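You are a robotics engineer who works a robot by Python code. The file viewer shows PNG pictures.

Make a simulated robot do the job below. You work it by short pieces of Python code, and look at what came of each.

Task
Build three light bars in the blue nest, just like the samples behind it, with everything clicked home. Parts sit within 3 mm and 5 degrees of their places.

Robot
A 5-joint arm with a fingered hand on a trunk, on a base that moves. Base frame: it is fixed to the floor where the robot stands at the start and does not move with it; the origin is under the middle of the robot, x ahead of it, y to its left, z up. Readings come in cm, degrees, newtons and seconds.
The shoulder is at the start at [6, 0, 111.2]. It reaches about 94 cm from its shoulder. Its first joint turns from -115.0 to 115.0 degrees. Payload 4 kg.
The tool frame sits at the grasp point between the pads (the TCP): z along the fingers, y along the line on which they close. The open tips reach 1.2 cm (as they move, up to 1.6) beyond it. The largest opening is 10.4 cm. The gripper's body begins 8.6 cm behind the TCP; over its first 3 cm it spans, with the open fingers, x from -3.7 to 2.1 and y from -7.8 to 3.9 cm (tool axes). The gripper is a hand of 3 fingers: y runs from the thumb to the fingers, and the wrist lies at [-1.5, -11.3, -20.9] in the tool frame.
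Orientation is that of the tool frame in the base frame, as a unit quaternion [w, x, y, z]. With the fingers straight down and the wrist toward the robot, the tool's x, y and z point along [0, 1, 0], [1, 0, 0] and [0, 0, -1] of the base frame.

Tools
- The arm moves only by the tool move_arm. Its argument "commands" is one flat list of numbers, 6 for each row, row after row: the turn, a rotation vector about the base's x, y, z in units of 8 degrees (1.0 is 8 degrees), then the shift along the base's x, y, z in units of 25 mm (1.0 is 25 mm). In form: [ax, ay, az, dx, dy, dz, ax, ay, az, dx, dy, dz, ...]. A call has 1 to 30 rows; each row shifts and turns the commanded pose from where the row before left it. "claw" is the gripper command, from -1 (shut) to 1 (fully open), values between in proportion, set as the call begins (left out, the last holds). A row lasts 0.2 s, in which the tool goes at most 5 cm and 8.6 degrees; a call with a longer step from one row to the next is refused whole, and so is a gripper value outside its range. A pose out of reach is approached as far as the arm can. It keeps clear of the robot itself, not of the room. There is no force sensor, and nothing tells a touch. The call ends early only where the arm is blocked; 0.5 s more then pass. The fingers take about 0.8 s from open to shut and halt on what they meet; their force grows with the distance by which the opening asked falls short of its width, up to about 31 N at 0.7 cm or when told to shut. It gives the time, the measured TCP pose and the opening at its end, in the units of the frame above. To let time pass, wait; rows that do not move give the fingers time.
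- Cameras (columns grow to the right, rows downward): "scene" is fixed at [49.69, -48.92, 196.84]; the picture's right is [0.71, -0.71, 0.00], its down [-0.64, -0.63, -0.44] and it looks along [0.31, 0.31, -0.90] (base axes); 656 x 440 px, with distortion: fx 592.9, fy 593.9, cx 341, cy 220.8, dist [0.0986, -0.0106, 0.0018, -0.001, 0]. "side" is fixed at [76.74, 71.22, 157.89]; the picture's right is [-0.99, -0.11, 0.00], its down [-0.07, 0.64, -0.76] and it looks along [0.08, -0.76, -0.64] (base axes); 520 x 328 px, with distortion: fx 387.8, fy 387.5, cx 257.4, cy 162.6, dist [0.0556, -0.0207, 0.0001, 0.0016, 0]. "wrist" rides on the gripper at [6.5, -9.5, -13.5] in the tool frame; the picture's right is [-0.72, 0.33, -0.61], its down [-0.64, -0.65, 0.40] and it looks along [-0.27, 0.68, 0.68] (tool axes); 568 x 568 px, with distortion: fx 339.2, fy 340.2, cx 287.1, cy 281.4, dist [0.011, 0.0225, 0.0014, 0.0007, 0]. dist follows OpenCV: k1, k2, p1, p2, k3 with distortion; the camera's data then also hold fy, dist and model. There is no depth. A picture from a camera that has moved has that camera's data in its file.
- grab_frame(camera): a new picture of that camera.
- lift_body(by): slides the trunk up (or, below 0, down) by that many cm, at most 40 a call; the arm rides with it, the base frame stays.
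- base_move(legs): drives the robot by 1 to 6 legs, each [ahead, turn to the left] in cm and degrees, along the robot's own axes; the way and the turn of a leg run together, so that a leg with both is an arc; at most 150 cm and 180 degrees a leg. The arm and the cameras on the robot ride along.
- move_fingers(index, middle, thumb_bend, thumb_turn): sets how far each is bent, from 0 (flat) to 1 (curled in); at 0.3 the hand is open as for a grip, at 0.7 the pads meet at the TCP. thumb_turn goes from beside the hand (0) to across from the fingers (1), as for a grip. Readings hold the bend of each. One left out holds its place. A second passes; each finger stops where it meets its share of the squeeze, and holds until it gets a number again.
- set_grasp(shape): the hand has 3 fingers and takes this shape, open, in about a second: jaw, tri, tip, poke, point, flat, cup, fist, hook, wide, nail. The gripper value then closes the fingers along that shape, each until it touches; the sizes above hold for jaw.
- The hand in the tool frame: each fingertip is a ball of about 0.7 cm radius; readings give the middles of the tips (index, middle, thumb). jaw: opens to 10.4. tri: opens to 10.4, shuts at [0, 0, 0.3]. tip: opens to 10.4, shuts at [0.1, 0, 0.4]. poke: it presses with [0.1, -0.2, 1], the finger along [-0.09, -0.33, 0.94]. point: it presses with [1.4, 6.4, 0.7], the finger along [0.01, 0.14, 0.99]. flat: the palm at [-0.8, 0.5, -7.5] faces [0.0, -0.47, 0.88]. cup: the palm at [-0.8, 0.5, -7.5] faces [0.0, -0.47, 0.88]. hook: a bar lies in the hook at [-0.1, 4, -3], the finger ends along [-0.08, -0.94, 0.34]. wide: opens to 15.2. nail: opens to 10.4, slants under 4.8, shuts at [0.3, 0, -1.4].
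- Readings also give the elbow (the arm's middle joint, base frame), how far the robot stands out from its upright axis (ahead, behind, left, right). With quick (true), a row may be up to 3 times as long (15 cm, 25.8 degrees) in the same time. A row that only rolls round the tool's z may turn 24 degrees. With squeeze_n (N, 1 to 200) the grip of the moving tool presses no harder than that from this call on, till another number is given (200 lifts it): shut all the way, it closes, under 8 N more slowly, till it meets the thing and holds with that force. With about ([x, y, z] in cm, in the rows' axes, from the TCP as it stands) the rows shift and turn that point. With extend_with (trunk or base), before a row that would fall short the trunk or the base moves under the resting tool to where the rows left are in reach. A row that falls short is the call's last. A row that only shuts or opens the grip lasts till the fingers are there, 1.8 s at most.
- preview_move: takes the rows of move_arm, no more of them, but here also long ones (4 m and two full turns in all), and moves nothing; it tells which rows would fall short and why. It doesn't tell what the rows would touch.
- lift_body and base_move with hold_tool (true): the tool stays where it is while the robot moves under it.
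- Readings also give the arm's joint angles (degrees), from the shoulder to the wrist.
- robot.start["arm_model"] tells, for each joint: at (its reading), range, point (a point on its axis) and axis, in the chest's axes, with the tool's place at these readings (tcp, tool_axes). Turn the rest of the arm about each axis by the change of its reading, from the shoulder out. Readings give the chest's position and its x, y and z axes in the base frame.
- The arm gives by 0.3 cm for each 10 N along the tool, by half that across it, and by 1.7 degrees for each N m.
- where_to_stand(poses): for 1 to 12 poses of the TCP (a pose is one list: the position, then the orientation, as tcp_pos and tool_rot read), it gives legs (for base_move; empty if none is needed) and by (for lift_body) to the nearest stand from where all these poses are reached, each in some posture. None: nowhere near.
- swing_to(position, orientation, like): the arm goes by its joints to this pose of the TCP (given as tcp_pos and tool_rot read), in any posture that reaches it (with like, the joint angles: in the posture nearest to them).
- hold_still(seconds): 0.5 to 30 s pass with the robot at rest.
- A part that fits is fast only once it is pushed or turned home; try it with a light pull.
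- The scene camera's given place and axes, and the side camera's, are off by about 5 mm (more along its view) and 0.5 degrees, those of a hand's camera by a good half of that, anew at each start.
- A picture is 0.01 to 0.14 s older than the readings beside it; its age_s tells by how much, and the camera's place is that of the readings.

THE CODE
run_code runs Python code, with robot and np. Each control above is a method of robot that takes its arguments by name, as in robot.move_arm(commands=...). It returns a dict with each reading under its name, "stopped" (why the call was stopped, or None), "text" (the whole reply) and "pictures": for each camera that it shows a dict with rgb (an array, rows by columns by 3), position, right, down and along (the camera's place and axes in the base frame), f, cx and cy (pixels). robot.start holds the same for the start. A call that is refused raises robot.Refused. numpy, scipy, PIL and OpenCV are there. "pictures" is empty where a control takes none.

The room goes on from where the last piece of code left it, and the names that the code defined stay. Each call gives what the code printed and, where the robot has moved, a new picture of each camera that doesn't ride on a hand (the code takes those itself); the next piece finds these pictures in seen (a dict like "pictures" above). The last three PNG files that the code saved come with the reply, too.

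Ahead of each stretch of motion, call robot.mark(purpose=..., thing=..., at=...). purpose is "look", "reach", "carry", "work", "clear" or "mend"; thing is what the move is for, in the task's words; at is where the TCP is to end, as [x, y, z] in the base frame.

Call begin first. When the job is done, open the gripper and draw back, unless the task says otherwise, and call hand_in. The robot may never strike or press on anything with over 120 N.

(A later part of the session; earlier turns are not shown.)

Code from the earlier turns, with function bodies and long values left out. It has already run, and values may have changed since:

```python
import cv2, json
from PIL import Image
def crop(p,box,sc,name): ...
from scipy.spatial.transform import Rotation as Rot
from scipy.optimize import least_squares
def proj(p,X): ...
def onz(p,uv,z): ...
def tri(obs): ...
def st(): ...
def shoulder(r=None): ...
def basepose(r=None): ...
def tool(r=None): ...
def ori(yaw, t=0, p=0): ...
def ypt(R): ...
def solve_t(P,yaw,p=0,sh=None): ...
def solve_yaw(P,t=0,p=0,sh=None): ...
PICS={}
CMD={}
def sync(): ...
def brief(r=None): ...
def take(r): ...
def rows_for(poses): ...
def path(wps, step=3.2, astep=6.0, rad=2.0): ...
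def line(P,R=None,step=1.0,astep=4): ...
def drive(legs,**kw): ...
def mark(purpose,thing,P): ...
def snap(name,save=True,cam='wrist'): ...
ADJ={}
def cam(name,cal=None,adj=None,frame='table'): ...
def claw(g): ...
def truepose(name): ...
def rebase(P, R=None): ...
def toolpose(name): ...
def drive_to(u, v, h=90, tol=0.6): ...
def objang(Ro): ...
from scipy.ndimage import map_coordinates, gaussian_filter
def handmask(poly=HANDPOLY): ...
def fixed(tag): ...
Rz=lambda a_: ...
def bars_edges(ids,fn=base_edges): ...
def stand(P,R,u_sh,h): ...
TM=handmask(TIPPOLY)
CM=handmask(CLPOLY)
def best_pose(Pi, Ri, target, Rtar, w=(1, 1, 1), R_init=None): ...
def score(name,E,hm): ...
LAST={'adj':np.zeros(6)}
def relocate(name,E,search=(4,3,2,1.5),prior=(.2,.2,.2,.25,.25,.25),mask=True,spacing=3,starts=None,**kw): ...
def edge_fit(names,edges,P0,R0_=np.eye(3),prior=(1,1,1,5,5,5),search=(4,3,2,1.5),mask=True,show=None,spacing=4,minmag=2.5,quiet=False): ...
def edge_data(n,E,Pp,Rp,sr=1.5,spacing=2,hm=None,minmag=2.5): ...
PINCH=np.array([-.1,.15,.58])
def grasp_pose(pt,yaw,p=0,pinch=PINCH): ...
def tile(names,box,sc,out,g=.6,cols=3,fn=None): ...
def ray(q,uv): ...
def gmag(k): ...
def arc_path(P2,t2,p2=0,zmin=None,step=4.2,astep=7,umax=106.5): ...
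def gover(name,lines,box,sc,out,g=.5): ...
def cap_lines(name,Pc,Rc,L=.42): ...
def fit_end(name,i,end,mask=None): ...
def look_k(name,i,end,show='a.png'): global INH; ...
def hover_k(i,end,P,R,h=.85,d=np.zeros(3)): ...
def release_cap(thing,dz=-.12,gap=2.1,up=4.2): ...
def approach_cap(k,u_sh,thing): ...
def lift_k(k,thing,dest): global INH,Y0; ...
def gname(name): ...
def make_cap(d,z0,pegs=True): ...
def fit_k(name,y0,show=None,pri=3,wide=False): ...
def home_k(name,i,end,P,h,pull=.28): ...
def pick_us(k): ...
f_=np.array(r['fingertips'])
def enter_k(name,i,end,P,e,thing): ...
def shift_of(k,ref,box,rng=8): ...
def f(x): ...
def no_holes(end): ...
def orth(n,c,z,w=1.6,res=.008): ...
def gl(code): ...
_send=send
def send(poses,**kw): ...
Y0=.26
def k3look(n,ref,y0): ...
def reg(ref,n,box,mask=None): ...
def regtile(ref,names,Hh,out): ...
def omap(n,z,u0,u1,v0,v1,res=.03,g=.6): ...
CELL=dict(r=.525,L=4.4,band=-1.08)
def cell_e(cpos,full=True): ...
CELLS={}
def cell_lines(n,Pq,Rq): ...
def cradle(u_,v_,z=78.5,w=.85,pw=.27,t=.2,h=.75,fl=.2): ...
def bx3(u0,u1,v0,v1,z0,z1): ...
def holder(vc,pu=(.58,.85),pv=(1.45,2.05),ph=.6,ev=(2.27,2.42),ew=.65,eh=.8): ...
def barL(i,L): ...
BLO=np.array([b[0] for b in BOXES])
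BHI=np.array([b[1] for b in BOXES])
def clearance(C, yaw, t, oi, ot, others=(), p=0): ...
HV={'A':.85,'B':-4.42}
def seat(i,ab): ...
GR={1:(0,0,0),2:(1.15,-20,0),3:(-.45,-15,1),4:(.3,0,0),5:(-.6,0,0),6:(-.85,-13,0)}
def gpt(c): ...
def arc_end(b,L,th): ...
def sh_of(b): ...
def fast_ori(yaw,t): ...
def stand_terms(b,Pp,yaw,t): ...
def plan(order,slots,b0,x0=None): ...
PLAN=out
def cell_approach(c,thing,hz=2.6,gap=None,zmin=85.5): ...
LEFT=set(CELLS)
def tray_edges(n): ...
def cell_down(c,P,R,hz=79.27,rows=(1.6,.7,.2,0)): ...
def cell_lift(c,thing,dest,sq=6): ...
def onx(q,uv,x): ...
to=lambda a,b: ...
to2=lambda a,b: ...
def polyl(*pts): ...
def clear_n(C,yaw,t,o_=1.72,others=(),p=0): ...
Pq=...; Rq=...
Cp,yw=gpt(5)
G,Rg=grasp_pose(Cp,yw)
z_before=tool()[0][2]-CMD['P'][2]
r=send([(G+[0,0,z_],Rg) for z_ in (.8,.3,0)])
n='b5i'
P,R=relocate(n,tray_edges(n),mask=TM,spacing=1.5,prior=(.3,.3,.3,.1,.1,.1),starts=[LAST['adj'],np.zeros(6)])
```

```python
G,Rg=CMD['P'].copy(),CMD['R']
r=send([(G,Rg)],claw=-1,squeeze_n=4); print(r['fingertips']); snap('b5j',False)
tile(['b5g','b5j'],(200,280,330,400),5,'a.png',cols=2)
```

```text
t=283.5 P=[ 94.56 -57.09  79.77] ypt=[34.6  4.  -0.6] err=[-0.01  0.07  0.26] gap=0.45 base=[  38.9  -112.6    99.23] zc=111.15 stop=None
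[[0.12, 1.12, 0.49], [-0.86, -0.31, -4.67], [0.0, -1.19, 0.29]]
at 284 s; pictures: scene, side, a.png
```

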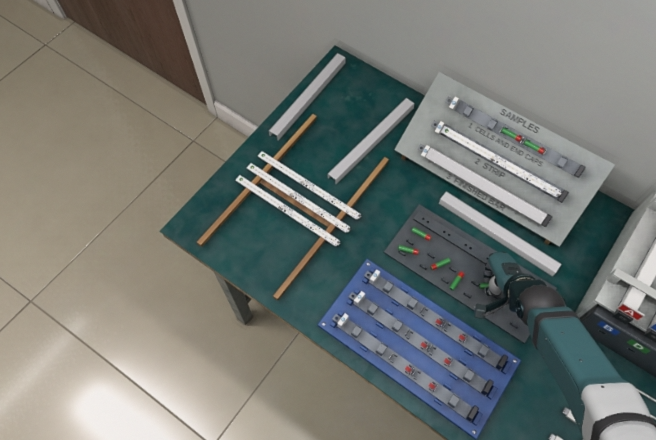

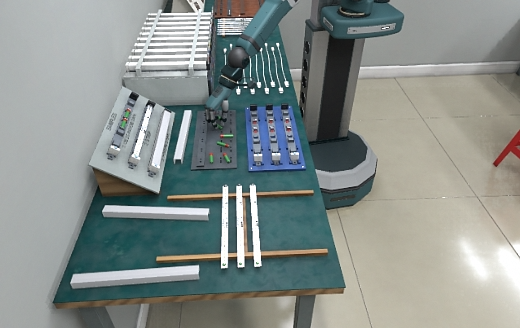

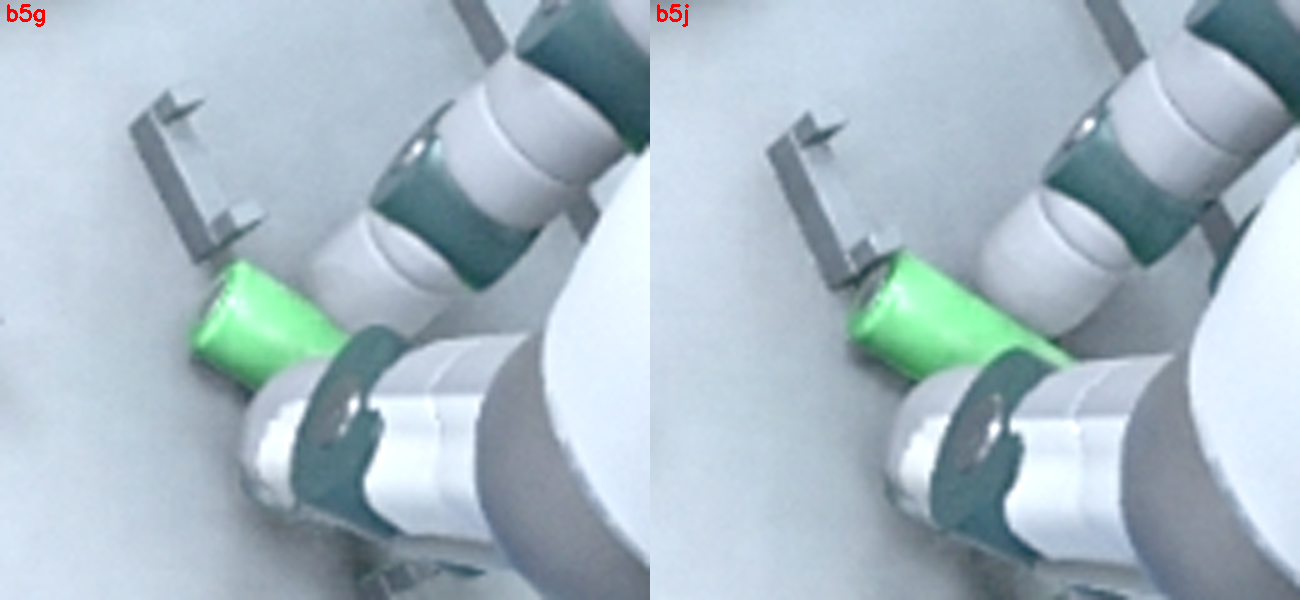

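```python
mark('carry','first cell',seat(1,'B')+[0,0,.8])
r=send([(G+[0,0,z_],Rg) for z_ in (.1,.3,.7,1.3)]); print(r['fingertips']); snap('b5k',False)
tile(['b5j','b5k'],(200,280,330,400),5,'a.png',cols=2)
```

```text
t=284.7 P=[ 94.59 -56.89  80.74] ypt=[34.7  4.  -0.4] err=[ 0.02  0.27 -0.07] gap=0.08 base=[  38.92 -112.57   99.23] zc=111.14 stop=None
[[0.07, 0.9, 0.55], [-0.92, -0.42, -5.51], [-0.02, -1.06, 0.3]]
at 285 s; pictures: scene, side, a.png
```

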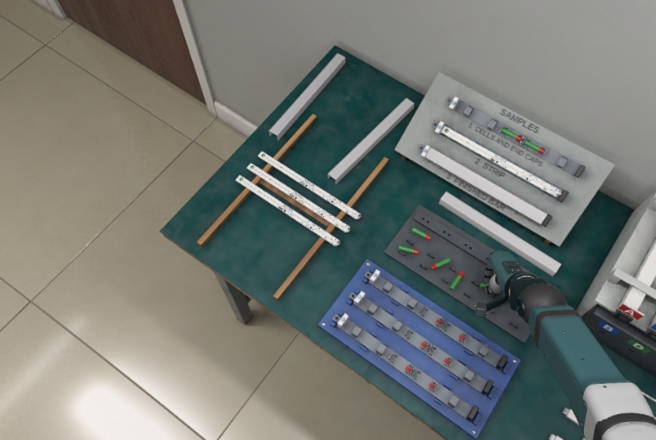

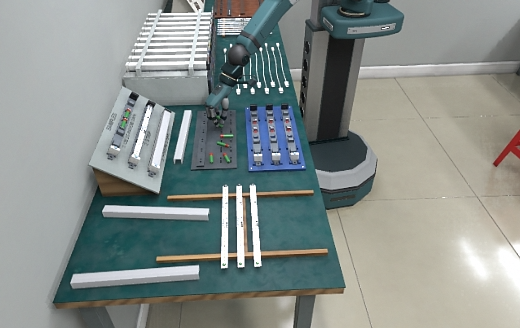

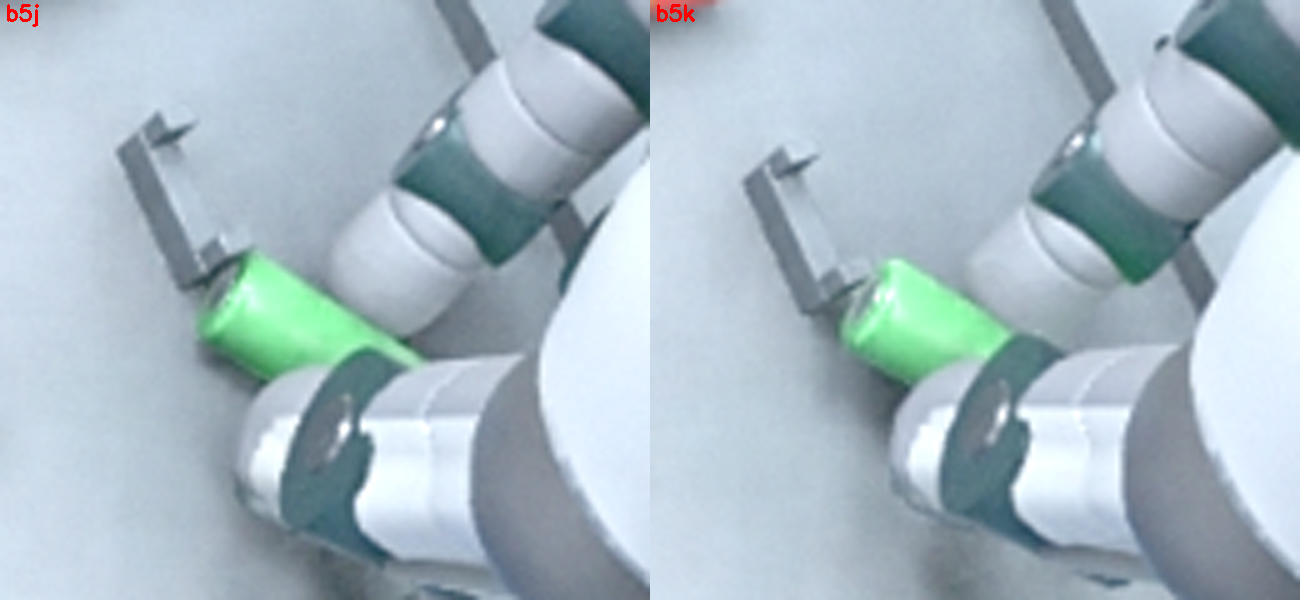

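```python
r=take(robot.hold_still(seconds=1.0)); print(brief(),r['fingertips']); snap('b5l',False)
print(shift_of('b5l','b5k',(232,326,256,356),3))
tile(['b5k','b5l'],(225,310,295,370),9,'a.png',cols=2)
```

```text
t=285.7 P=[ 94.6  -56.9   80.71] ypt=[34.7  4.  -0.4] err=[ 0.03  0.26 -0.1 ] gap=0.08 base=[  39.07 -112.73   99.23] zc=111.16 stop=None [[0.07, 0.9, 0.55], [-0.92, -0.42, -5.51], [-0.02, -1.06, 0.3]]
[ 0.95  0.25 -0.25]
at 286 s; pictures: scene, side, a.png
```

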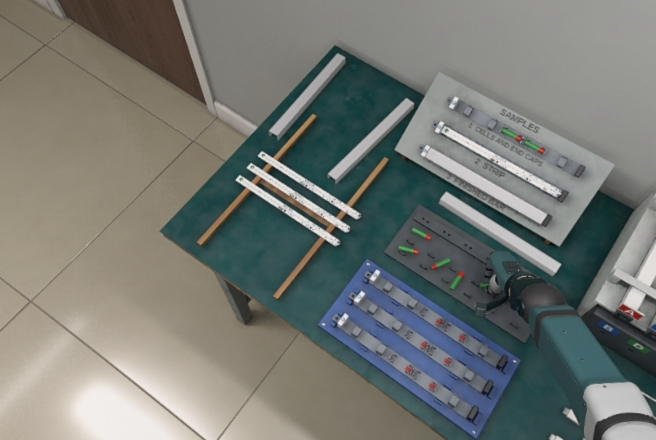

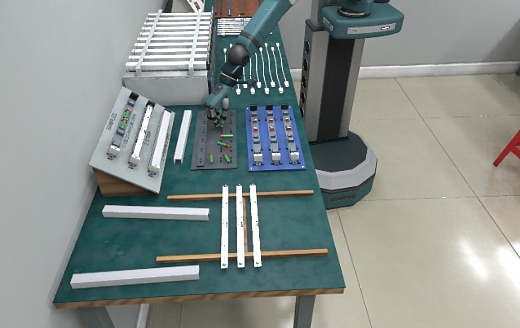

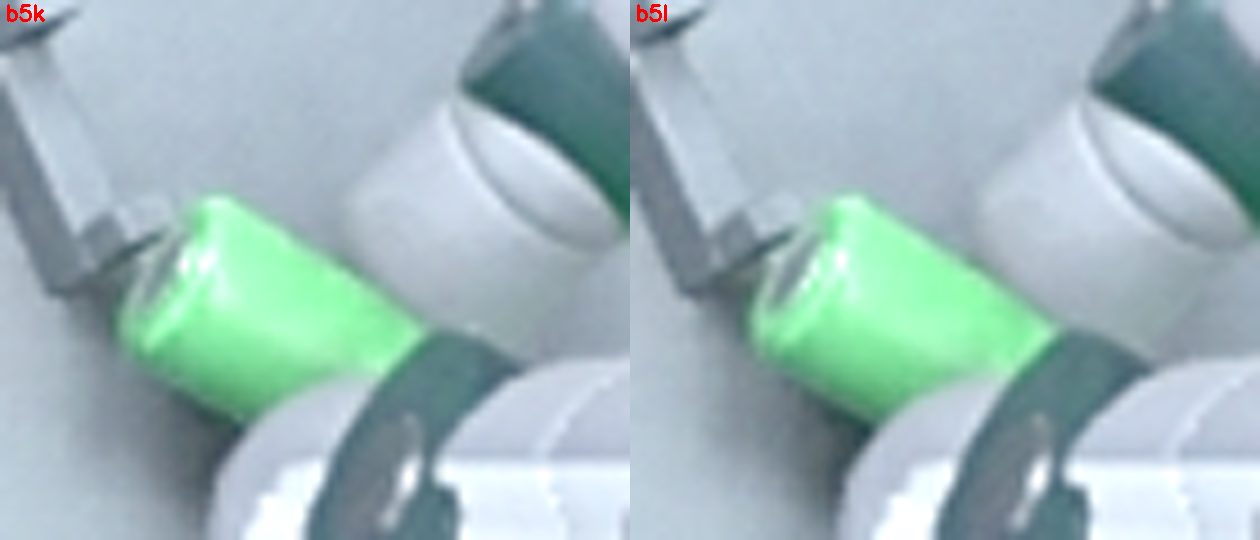

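```python
r=send([(G+[0,0,z_],Rg) for z_ in (2.1,3.2,4.4,5.2)]); print(r['fingertips']); snap('b5m',False)
def green_mask(n):
    # hand mask from colour: near the pinch, what is neither the cell nor near its outline is ignored by the fit anyway
    return CM
def fit_cell_in_hand(n,Pi,Ri,y0,show='a.png',pri=(4,.05,4)):
    # Pi, Ri: cell centre and axes in the tool frame; depth is fixed by the pinch
    P_,R_=truepose(n); best=None; s0=float((np.array([0,y0,.6])-Pi)@Ri[:,1]); model=lambda c:[l-[0,s0,0] for l in cell_e(c+[0,s0,0])]
    hm=cv2.dilate(CM,np.ones((3,3),np.uint8))
    for dx in (-.2,0,.2):
        for dz in (-.15,0,.15):
            x=np.r_[Pi+Ri@[0,s0,0]+[dx,0,dz],0,0]; x0=x.copy(); x[1]=y0
            pose=lambda x:(P_+R_@x[:3],R_@Ri@Rot.from_euler('zx',x[3:],degrees=True).as_matrix())
            try:
                for sr in (4,3,2,1.5):
                    Pp,Rp=pose(x); q_,X,U,N=edge_data(n,model(Rp.T@(cam(n)['position']-Pp)),Pp,Rp,sr,1,hm,4)
                    def f(x):
                        Pp,Rp=pose(x); return np.r_[((proj(q_,Pp+X@Rp.T)-U)*N).sum(1),(x[1]-y0)*100,x[3]/pri[0]*.5,x[4]/pri[2]*.5]
                    o=least_squares(f,x,loss='cauchy',f_scale=.7); x=o.x
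            except Exception as ex: continue
            s=np.exp(-.5*(o.fun[:-3]/.4)**2).sum()
            if best is None or s>best[0]: best=(s,x.copy(),len(X))
    s,x,m=best; Pp,Rp=pose(x); Pc_=Pp-Rp@[0,s0,0]
    if show: gover(n,cell_lines(n,Pc_,Rp),(220,305,320,385),8,show,g=.8)
    print('cell',round(s),'of',m,Pc_,objang(Rp),'pinch in hand',x.round(2),'s',round(s0,2)); return Pc_,Rp
P,R=truepose('b5i'); Pi=R.T@(np.r_[CELLS[5][:2],79.03]-P); Ri=R.T@Rz(CELLS[5][2]); print(Pi)
Pc,Rc=fit_cell_in_hand('b5m',Pi,Ri,.13); P,R=truepose('b5m'); INH=(R.T@(Pc-P),R.T@Rc); print(INH[0],ypt(R))
```

```text
t=286.9 P=[ 94.46 -57.17  84.8 ] ypt=[34.7  4.  -0.4] err=[-0.1  -0.01  0.09] gap=0.08 base=[  39.07 -112.74   99.23] zc=111.16 stop=None
[[0.07, 0.9, 0.55], [-0.92, -0.42, -5.51], [-0.02, -1.06, 0.3]]
[-0.65  0.09  0.61]
cell 37 of 40 [ 95.1  -57.63  83.74] [38.15  0.35  0.08] pinch in hand [-0.17  0.13  1.    0.72  0.32] s 0.64
[-0.81  0.17  0.96] [34.68  3.96 -0.39]
at 287 s; pictures: scene, side, a.png
```

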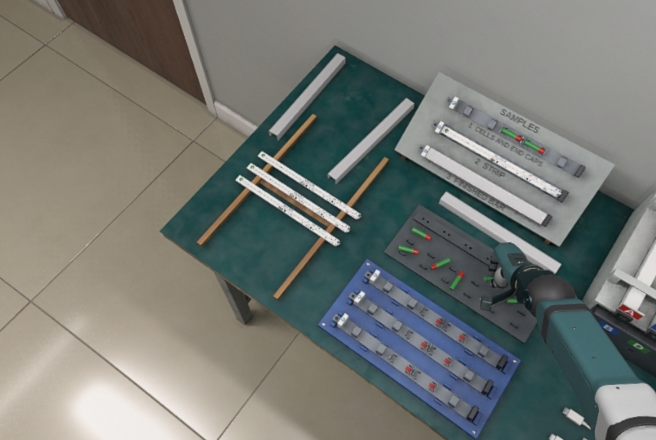

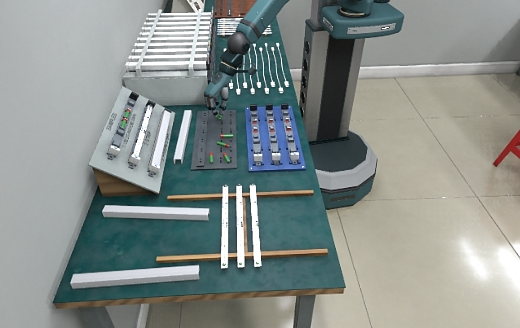

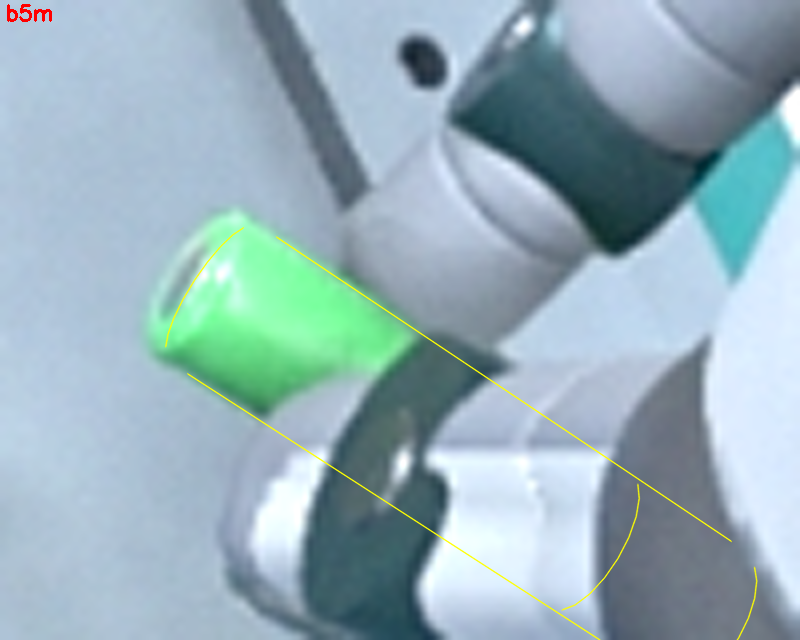

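```python
from scipy.ndimage import binary_fill_holes, grey_closing
def colpic(n):
    m=n+'_s'
    if m not in PICS:
        im=gaussian_filter(PICS[n]['rgb'].astype(float),(.4,.4,0)); gr=im[...,1]-np.maximum(im[...,0],im[...,2]); rd=im[...,0]-np.maximum(im[...,1],im[...,2])
        s_=np.clip(np.maximum(gr-8,rd-15)/45,0,1); s2=grey_closing(s_,size=(5,5)); hull=binary_fill_holes(s2>.35); inner=cv2.erode(hull.astype(np.uint8),np.ones((3,3),np.uint8))>0
        s_=np.where(inner,1,s_); PICS[m]=dict(PICS[n]); PICS[m]['rgb']=np.dstack([s_*200,s_*200,np.clip((rd-15)/45,0,1)*200]).astype(np.uint8)
    ADJ[m]=ADJ.get(n,np.zeros(6)); return m
def fit_cell_in_hand(n,Pi,Ri,y0,show='a.png',pri=(4,4),hm=None):
    P_,R_=truepose(n); best=None; s0=float((np.array([0,y0,.6])-Pi)@Ri[:,1]); model=lambda c:[l-[0,s0,0] for l in cell_e(c+[0,s0,0])]
    hm=cv2.dilate(CM,np.ones((3,3),np.uint8)) if hm is None else hm
    pose=lambda x:(P_+R_@x[:3],R_@Ri@Rot.from_euler('zx',x[3:],degrees=True).as_matrix())
    def run(x,m,srs):
        for sr in srs:
            Pp,Rp=pose(x); q_,X,U,N=edge_data(m,model(Rp.T@(cam(n)['position']-Pp)),Pp,Rp,sr,1,hm,4)
            def f(x):
                Pp,Rp=pose(x); return np.r_[((proj(q_,Pp+X@Rp.T)-U)*N).sum(1),(x[1]-y0)*100,x[3]/pri[0]*.5,x[4]/pri[1]*.5]
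            o=least_squares(f,x,loss='cauchy',f_scale=.7); x=o.x
        return x,np.exp(-.5*(o.fun[:-3]/.4)**2).sum(),len(X)
    for dx in (-.2,0,.25):
        for dz in (-.1,.15):
            x=np.r_[Pi+Ri@[0,s0,0]+[dx,0,dz],0,0]; x[1]=y0
            try: x,s,m=run(x,colpic(n),(5,3,2,1.5))
            except Exception as ex: continue
            if best is None or s>best[0]: best=(s,x.copy(),m)
    x,s,m=run(best[1],n,(1,1)); Pp,Rp=pose(x); Pc_=Pp-Rp@[0,s0,0]
    if show: gover(n,cell_lines(n,Pc_,Rp),(210,295,320,385),8,show,g=.8)
    print('cell',round(s),'of',m,Pc_,objang(Rp),'pinch in hand',x.round(2),'(colour',best[1].round(2),') s',round(s0,2)); return Pc_,Rp
Pc,Rc=fit_cell_in_hand('b5m',Pi,Ri,.13); P,R=truepose('b5m'); INH=(R.T@(Pc-P),R.T@Rc); print(INH[0],ypt(R))
# depth check from the picture in which the cell still lay on the tray
P_,R_=relocate('b5j',sum([cell_lines('b5j',np.r_[CELLS[c][:2],79.03],Rz(CELLS[c][2])) for c in (1,2,3,4,6)],[])+tray_edges('b5j')[30:],mask=CM,spacing=1.5,prior=(.3,.3,.3,.1,.1,.1),starts=[ADJ['b5i']])
for y_ in (0,.1,.2): Pq,Rq=fit_cell_in_hand('b5j',Pi,Ri,y_,None)
```

```text
cell 20 of 23 [ 94.94 -57.43  83.96] [36.62 -0.81  0.07] pinch in hand [ 0.1   0.13  0.8  -0.8  -0.84] (colour [ 0.17  0.13  0.64  4.67 -1.99] ) s 0.64
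[-0.54  0.15  0.75] [34.68  3.96 -0.39]
reloc [ 0.1  -0.02 -0.03 -0.03  0.12 -0.05] score [17.8]
cell 27 of 31 [ 95.15 -57.64  79.11] [37.06 -1.57 -0.09] pinch in hand [-0.07  0.    0.64 -0.21 -1.63] (colour [-0.06 -0.    0.69  0.78 -0.61] ) s 0.65
cell 27 of 29 [ 95.16 -57.48  78.94] [37.49 -0.53 -0.08] pinch in hand [ 0.04  0.1   0.81  0.22 -0.59] (colour [ -0.09   0.1    0.84  -7.96 -13.43] ) s 0.65
cell 5 of 5 [ 97.43 -60.61  79.12] [37.45 -0.06 -0.08] pinch in hand [-3.81  0.2   0.35  0.18 -0.12] (colour [-0.1   0.2   0.98  0.71 -0.79] ) s 0.64
at 287 s; pictures: a.png
```

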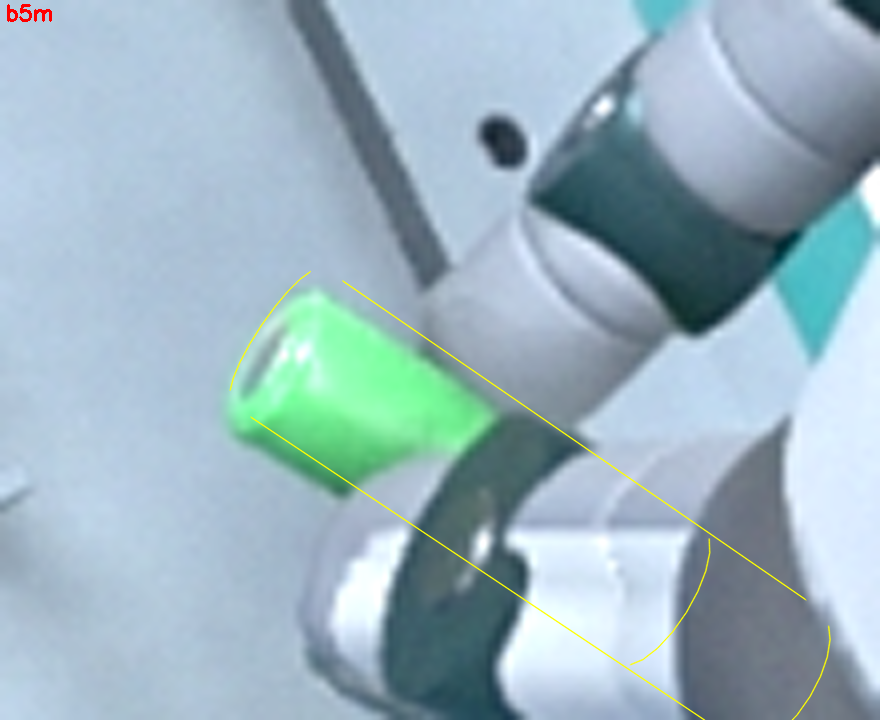

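```python
import inspect
LEFT.discard(5)
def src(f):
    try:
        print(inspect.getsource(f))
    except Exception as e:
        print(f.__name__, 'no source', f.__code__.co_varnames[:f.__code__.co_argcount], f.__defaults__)
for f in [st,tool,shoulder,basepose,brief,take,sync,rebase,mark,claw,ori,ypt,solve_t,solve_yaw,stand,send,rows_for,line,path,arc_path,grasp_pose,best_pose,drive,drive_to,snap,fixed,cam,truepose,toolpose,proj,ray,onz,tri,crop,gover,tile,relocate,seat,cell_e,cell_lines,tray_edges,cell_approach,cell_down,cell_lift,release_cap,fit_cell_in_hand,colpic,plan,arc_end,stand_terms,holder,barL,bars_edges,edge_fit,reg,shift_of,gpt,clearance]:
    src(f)
brief()
print(PLAN)
```

```text
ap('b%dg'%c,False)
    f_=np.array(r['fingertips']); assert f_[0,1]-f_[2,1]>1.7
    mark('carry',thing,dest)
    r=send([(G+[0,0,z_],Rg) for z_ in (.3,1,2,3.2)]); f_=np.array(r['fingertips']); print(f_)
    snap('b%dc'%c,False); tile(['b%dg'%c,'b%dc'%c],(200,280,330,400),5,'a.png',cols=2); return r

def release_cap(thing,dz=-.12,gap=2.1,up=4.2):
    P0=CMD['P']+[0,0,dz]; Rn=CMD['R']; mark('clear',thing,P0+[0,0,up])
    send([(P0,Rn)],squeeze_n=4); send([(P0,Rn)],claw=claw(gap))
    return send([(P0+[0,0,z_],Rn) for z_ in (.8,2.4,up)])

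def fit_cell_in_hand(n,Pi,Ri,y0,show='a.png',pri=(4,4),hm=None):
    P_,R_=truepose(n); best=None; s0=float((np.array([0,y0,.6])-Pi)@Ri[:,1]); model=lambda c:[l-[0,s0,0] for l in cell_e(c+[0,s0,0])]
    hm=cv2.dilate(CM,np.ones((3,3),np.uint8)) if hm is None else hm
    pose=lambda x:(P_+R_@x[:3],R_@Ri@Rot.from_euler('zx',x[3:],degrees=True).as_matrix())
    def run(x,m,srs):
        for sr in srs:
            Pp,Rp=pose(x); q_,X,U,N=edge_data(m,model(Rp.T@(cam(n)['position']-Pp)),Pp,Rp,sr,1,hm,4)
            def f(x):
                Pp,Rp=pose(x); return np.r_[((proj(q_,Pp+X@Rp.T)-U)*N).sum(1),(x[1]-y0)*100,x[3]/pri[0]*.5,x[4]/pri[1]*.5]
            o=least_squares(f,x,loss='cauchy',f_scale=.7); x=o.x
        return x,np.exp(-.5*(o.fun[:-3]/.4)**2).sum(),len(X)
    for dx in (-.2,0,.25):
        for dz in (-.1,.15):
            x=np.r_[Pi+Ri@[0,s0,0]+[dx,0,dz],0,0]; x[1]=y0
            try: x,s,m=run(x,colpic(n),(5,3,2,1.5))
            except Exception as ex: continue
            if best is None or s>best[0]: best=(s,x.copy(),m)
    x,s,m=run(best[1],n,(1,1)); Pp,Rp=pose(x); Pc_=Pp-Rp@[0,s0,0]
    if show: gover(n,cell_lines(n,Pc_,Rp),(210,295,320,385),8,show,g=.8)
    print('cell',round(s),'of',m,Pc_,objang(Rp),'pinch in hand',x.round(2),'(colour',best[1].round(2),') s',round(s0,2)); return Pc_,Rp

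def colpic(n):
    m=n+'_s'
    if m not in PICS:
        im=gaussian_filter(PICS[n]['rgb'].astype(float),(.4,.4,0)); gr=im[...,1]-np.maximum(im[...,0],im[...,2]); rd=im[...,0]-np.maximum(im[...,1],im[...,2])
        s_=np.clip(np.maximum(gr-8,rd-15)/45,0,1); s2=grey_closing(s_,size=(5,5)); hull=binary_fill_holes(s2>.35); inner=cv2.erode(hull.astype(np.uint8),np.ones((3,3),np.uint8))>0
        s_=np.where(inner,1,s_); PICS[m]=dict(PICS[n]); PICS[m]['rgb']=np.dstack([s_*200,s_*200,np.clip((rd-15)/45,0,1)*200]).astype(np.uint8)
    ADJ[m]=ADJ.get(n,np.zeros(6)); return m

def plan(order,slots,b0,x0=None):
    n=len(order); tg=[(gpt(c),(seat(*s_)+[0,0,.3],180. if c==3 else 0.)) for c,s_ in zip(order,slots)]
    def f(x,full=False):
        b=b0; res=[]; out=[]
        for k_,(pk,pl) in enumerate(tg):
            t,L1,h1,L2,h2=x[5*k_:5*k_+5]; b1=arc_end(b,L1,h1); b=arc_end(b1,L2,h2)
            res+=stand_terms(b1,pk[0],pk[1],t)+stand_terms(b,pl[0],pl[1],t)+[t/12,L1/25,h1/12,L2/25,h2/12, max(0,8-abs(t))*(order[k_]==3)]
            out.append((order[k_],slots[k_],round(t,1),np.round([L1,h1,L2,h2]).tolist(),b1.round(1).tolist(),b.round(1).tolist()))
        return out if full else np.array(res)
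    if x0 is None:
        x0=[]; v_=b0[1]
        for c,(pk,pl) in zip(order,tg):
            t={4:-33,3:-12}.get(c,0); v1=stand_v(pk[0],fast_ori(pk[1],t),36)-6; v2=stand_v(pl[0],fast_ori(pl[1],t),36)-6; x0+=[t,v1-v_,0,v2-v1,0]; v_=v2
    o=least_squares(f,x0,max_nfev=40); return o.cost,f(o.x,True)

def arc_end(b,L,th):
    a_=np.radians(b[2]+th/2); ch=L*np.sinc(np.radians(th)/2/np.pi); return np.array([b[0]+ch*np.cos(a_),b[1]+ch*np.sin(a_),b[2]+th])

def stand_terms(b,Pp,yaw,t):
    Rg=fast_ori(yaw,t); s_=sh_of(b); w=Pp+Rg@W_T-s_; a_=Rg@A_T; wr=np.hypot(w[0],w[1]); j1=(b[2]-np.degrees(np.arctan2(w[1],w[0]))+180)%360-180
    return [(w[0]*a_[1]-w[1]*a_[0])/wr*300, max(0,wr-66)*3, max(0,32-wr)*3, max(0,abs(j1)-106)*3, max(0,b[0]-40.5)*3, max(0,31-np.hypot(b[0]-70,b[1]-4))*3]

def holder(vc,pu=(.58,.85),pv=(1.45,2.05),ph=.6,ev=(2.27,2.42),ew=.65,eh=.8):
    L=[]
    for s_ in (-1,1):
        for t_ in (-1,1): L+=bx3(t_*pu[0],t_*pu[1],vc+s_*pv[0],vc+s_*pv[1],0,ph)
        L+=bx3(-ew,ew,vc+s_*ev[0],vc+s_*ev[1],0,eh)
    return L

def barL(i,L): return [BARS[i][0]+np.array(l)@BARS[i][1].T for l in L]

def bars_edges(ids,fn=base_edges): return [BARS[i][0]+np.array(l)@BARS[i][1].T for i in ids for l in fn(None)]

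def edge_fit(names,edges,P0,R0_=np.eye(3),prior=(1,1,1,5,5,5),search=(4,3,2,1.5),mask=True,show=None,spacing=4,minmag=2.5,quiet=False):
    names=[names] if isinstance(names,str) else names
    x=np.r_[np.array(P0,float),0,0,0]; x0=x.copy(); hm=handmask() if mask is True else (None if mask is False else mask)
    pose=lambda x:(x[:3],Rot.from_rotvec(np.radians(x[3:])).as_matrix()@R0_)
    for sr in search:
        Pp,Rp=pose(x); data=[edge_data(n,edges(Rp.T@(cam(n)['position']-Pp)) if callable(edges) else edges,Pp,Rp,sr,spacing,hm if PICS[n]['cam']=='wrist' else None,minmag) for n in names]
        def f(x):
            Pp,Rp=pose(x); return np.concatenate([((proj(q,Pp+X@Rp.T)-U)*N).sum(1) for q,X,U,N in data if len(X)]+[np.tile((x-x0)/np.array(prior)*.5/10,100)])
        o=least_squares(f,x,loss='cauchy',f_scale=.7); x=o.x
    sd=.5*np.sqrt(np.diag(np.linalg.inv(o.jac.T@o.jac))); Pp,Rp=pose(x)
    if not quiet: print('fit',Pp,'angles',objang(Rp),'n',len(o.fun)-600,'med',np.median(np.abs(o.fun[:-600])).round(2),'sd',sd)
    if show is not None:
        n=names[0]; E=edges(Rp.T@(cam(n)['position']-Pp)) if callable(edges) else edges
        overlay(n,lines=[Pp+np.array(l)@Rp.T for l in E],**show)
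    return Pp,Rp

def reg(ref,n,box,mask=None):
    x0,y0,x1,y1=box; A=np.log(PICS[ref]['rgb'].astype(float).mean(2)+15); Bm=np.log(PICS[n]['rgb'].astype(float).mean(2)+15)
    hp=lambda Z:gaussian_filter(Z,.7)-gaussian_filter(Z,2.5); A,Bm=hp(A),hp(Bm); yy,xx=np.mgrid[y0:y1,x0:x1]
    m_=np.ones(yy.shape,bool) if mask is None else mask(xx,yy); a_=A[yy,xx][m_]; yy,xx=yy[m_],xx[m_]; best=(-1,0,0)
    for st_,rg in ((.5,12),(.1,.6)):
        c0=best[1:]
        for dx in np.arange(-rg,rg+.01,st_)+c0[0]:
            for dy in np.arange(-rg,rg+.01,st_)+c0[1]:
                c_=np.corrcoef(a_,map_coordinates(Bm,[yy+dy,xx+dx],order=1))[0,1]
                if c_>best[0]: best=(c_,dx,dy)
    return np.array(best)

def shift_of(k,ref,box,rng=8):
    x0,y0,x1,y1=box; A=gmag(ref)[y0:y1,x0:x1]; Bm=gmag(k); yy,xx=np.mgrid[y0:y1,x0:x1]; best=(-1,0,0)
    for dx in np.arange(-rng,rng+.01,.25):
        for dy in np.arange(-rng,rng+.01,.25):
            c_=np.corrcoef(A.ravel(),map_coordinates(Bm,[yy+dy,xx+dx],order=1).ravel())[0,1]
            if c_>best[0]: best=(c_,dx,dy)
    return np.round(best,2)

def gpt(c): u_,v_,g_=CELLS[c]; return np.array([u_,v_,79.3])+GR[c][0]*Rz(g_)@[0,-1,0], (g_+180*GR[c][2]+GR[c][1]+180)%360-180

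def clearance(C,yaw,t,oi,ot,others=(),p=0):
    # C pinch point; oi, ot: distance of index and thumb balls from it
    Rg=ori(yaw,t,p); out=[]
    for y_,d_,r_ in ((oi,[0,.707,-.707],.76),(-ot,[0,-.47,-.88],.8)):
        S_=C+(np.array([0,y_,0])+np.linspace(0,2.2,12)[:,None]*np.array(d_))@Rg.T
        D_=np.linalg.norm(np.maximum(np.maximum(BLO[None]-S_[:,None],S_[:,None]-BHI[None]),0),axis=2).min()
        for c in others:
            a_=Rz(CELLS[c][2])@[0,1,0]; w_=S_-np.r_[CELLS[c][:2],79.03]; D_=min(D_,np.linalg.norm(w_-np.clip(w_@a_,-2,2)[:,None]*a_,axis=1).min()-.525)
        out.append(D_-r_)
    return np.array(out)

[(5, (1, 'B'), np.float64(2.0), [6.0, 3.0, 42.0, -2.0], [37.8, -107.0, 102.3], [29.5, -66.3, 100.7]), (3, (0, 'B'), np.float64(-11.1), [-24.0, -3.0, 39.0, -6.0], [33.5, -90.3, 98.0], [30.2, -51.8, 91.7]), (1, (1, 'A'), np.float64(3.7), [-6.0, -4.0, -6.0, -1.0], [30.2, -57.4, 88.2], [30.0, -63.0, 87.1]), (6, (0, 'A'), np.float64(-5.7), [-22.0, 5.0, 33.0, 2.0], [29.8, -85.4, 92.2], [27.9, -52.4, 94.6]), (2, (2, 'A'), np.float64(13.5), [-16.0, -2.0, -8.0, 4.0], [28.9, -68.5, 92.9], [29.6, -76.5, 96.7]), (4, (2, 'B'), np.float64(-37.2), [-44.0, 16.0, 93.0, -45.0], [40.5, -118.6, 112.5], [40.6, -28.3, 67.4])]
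at 287 s; pictures: none, as the robot has not moved
```

```python
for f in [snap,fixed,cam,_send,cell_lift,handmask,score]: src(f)
print(brief()); print(st()['fingertips'],CELL,HV,INH,Y0)
print([k for k in PICS][-12:])
Image.fromarray(PICS['b5m']['rgb']).resize((1136,1136),Image.BICUBIC).save('a.png')
tile(['b5m'],(200,280,330,400),8,'b.png',g=.7,cols=1)
```

```text
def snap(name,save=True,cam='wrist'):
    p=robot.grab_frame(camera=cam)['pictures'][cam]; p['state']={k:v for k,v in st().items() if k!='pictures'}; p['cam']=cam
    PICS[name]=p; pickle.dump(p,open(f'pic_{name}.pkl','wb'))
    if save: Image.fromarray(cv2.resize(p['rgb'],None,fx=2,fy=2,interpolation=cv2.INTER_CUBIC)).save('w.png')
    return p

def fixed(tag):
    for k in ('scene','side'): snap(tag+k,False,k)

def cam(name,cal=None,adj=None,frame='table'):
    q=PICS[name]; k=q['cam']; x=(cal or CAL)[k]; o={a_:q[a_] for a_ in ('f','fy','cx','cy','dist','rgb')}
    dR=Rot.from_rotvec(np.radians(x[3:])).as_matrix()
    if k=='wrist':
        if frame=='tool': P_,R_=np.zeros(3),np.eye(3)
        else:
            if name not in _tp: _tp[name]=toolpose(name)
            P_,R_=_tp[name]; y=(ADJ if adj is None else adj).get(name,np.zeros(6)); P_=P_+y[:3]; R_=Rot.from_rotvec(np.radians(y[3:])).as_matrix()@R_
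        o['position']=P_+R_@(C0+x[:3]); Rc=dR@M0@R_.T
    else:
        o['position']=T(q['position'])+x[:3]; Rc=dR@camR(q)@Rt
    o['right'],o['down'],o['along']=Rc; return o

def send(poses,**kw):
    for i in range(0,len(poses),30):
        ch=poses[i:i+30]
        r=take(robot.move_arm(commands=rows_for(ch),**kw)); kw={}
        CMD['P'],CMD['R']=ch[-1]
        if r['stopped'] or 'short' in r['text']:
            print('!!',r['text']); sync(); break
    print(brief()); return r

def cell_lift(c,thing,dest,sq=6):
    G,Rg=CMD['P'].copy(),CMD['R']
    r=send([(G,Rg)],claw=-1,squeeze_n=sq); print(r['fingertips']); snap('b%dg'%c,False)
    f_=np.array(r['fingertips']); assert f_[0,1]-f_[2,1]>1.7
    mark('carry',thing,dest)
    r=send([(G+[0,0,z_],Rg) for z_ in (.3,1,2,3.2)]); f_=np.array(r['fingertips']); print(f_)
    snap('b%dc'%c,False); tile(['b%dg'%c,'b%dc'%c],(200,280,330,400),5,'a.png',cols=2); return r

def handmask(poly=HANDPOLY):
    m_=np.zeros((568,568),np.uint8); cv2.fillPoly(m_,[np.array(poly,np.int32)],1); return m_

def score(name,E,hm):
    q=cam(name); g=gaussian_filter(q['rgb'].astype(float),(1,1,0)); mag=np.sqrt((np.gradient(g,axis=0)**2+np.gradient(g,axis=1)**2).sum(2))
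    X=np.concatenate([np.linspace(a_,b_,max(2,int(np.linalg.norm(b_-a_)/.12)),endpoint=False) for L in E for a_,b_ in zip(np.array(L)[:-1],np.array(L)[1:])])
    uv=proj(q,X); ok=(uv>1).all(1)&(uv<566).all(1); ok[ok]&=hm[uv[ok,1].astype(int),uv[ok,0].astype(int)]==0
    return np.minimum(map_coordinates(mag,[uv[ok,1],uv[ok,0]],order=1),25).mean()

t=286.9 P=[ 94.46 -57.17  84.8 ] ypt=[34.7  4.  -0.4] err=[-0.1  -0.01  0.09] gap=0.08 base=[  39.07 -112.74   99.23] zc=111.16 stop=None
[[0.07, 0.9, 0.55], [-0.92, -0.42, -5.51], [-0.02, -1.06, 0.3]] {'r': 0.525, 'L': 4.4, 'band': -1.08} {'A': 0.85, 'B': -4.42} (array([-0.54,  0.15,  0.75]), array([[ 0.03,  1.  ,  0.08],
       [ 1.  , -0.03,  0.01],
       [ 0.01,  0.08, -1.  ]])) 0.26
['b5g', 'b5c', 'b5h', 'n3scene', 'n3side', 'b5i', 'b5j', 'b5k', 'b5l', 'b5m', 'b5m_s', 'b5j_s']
at 287 s; pictures: a.png, b.png
```

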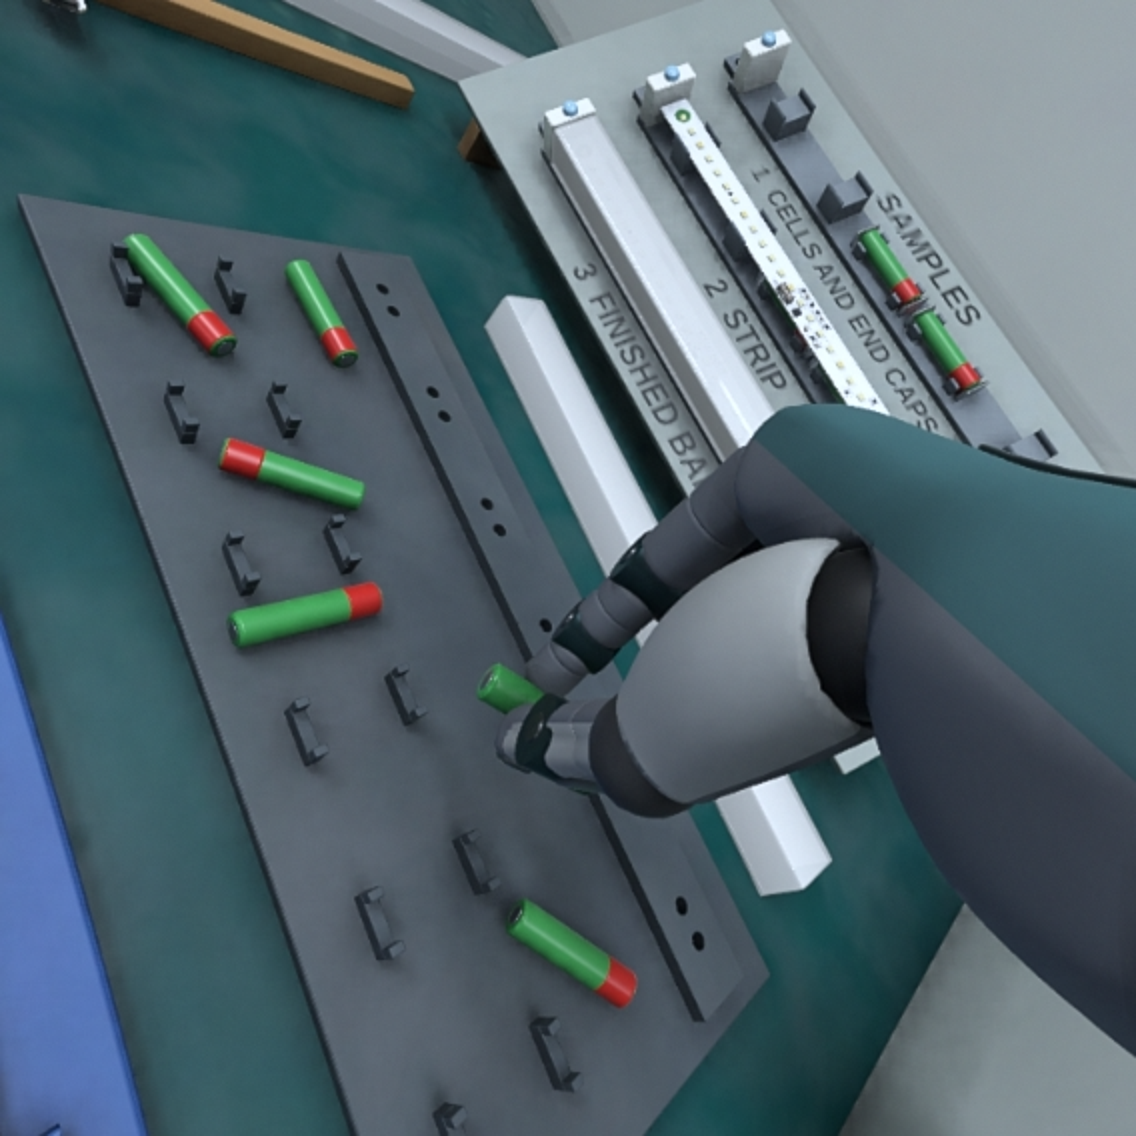

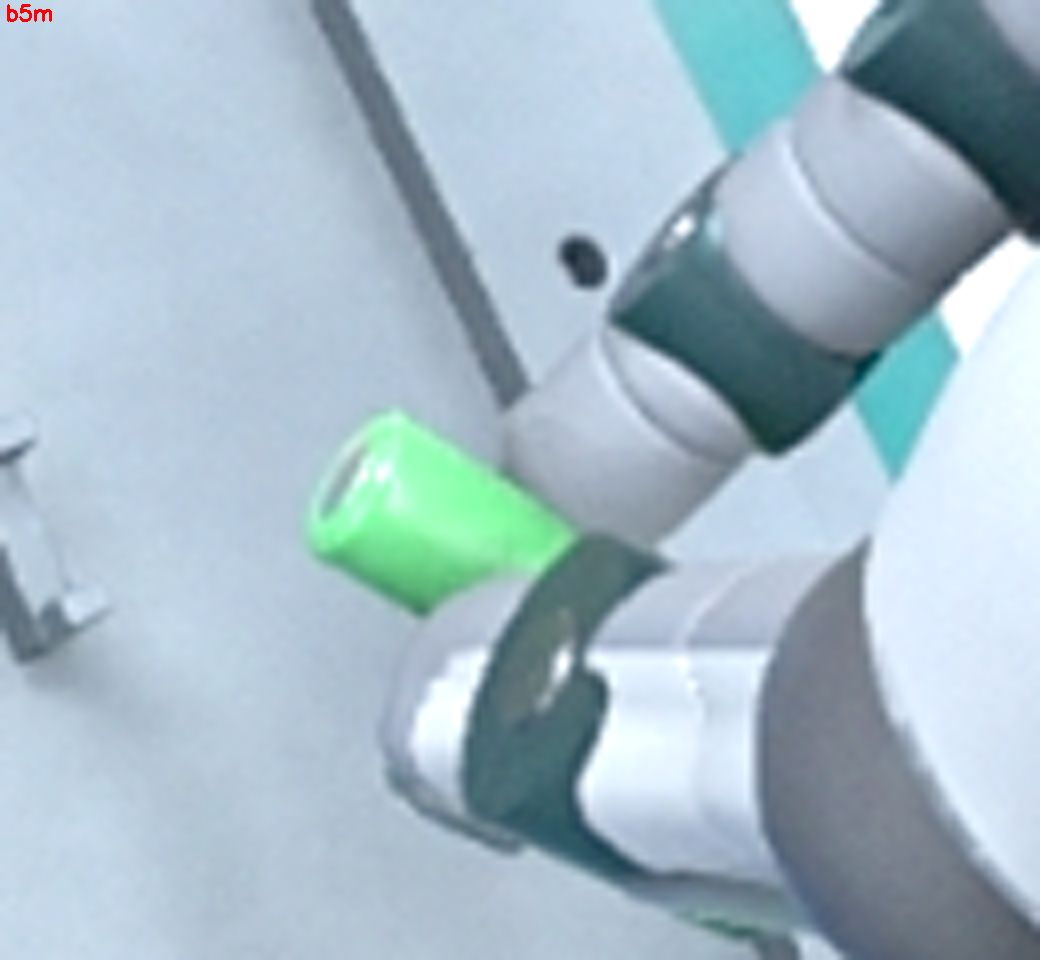

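```python
def chroma(n,kind='g'):
    m=n+'_'+kind+'c'
    im=PICS[n]['rgb'].astype(float); 
    if kind=='g': s_=im[...,1]-.5*(im[...,0]+im[...,2])
    else: s_=im[...,0]-.5*(im[...,1]+im[...,2])
    PICS[m]=dict(PICS[n]); PICS[m]['rgb']=np.repeat(np.clip(s_*1.5+40,0,255)[...,None],3,2).astype(np.uint8); ADJ[m]=ADJ.get(n,np.zeros(6)); return m
m=chroma('b5m')
Image.fromarray(cv2.resize(PICS[m]['rgb'][320:370,228:288],None,fx=16,fy=16,interpolation=cv2.INTER_CUBIC)).save('a.png')
Image.fromarray(cv2.resize(PICS['b5m']['rgb'][320:370,228:288],None,fx=16,fy=16,interpolation=cv2.INTER_CUBIC)).save('b.png')
print(CM[320:370:3,228:288:3])
```

```text
[[0 0 0 0 0 0 0 0 0 0 0 0 0 0 0 0 0 0 0 0]
 [0 0 0 0 0 0 0 0 0 0 0 0 0 0 0 0 0 0 0 0]
 [0 0 0 0 0 0 0 0 0 0 0 0 0 0 0 0 0 0 0 0]
 [0 0 0 0 0 0 0 0 0 0 0 0 0 0 0 0 0 0 0 0]
 [0 0 0 0 0 0 0 0 0 0 0 0 0 0 0 0 0 0 0 0]
 [0 0 0 0 0 0 0 0 0 0 0 0 0 0 0 0 0 0 0 0]
 [0 0 0 0 0 0 0 0 0 0 0 0 0 0 0 0 0 0 0 0]
 [0 0 0 0 0 0 0 0 0 0 0 0 0 0 0 0 0 0 0 1]
 [0 0 0 0 0 0 0 0 0 0 0 0 0 0 0 0 0 0 1 1]
 [0 0 0 0 0 0 0 0 0 0 0 0 0 1 1 1 1 1 1 1]
 [0 0 0 0 0 0 0 0 0 0 1 1 1 1 1 1 1 1 1 1]
 [0 0 0 0 0 0 0 0 0 1 1 1 1 1 1 1 1 1 1 1]
 [0 0 0 0 0 0 0 0 1 1 1 1 1 1 1 1 1 1 1 1]
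 [0 0 0 0 0 0 0 0 1 1 1 1 1 1 1 1 1 1 1 1]
 [0 0 0 0 0 0 0 1 1 1 1 1 1 1 1 1 1 1 1 1]
 [0 0 0 0 0 0 1 1 1 1 1 1 1 1 1 1 1 1 1 1]
 [0 0 0 0 0 0 1 1 1 1 1 1 1 1 1 1 1 1 1 1]]
at 287 s; pictures: a.png, b.png
```

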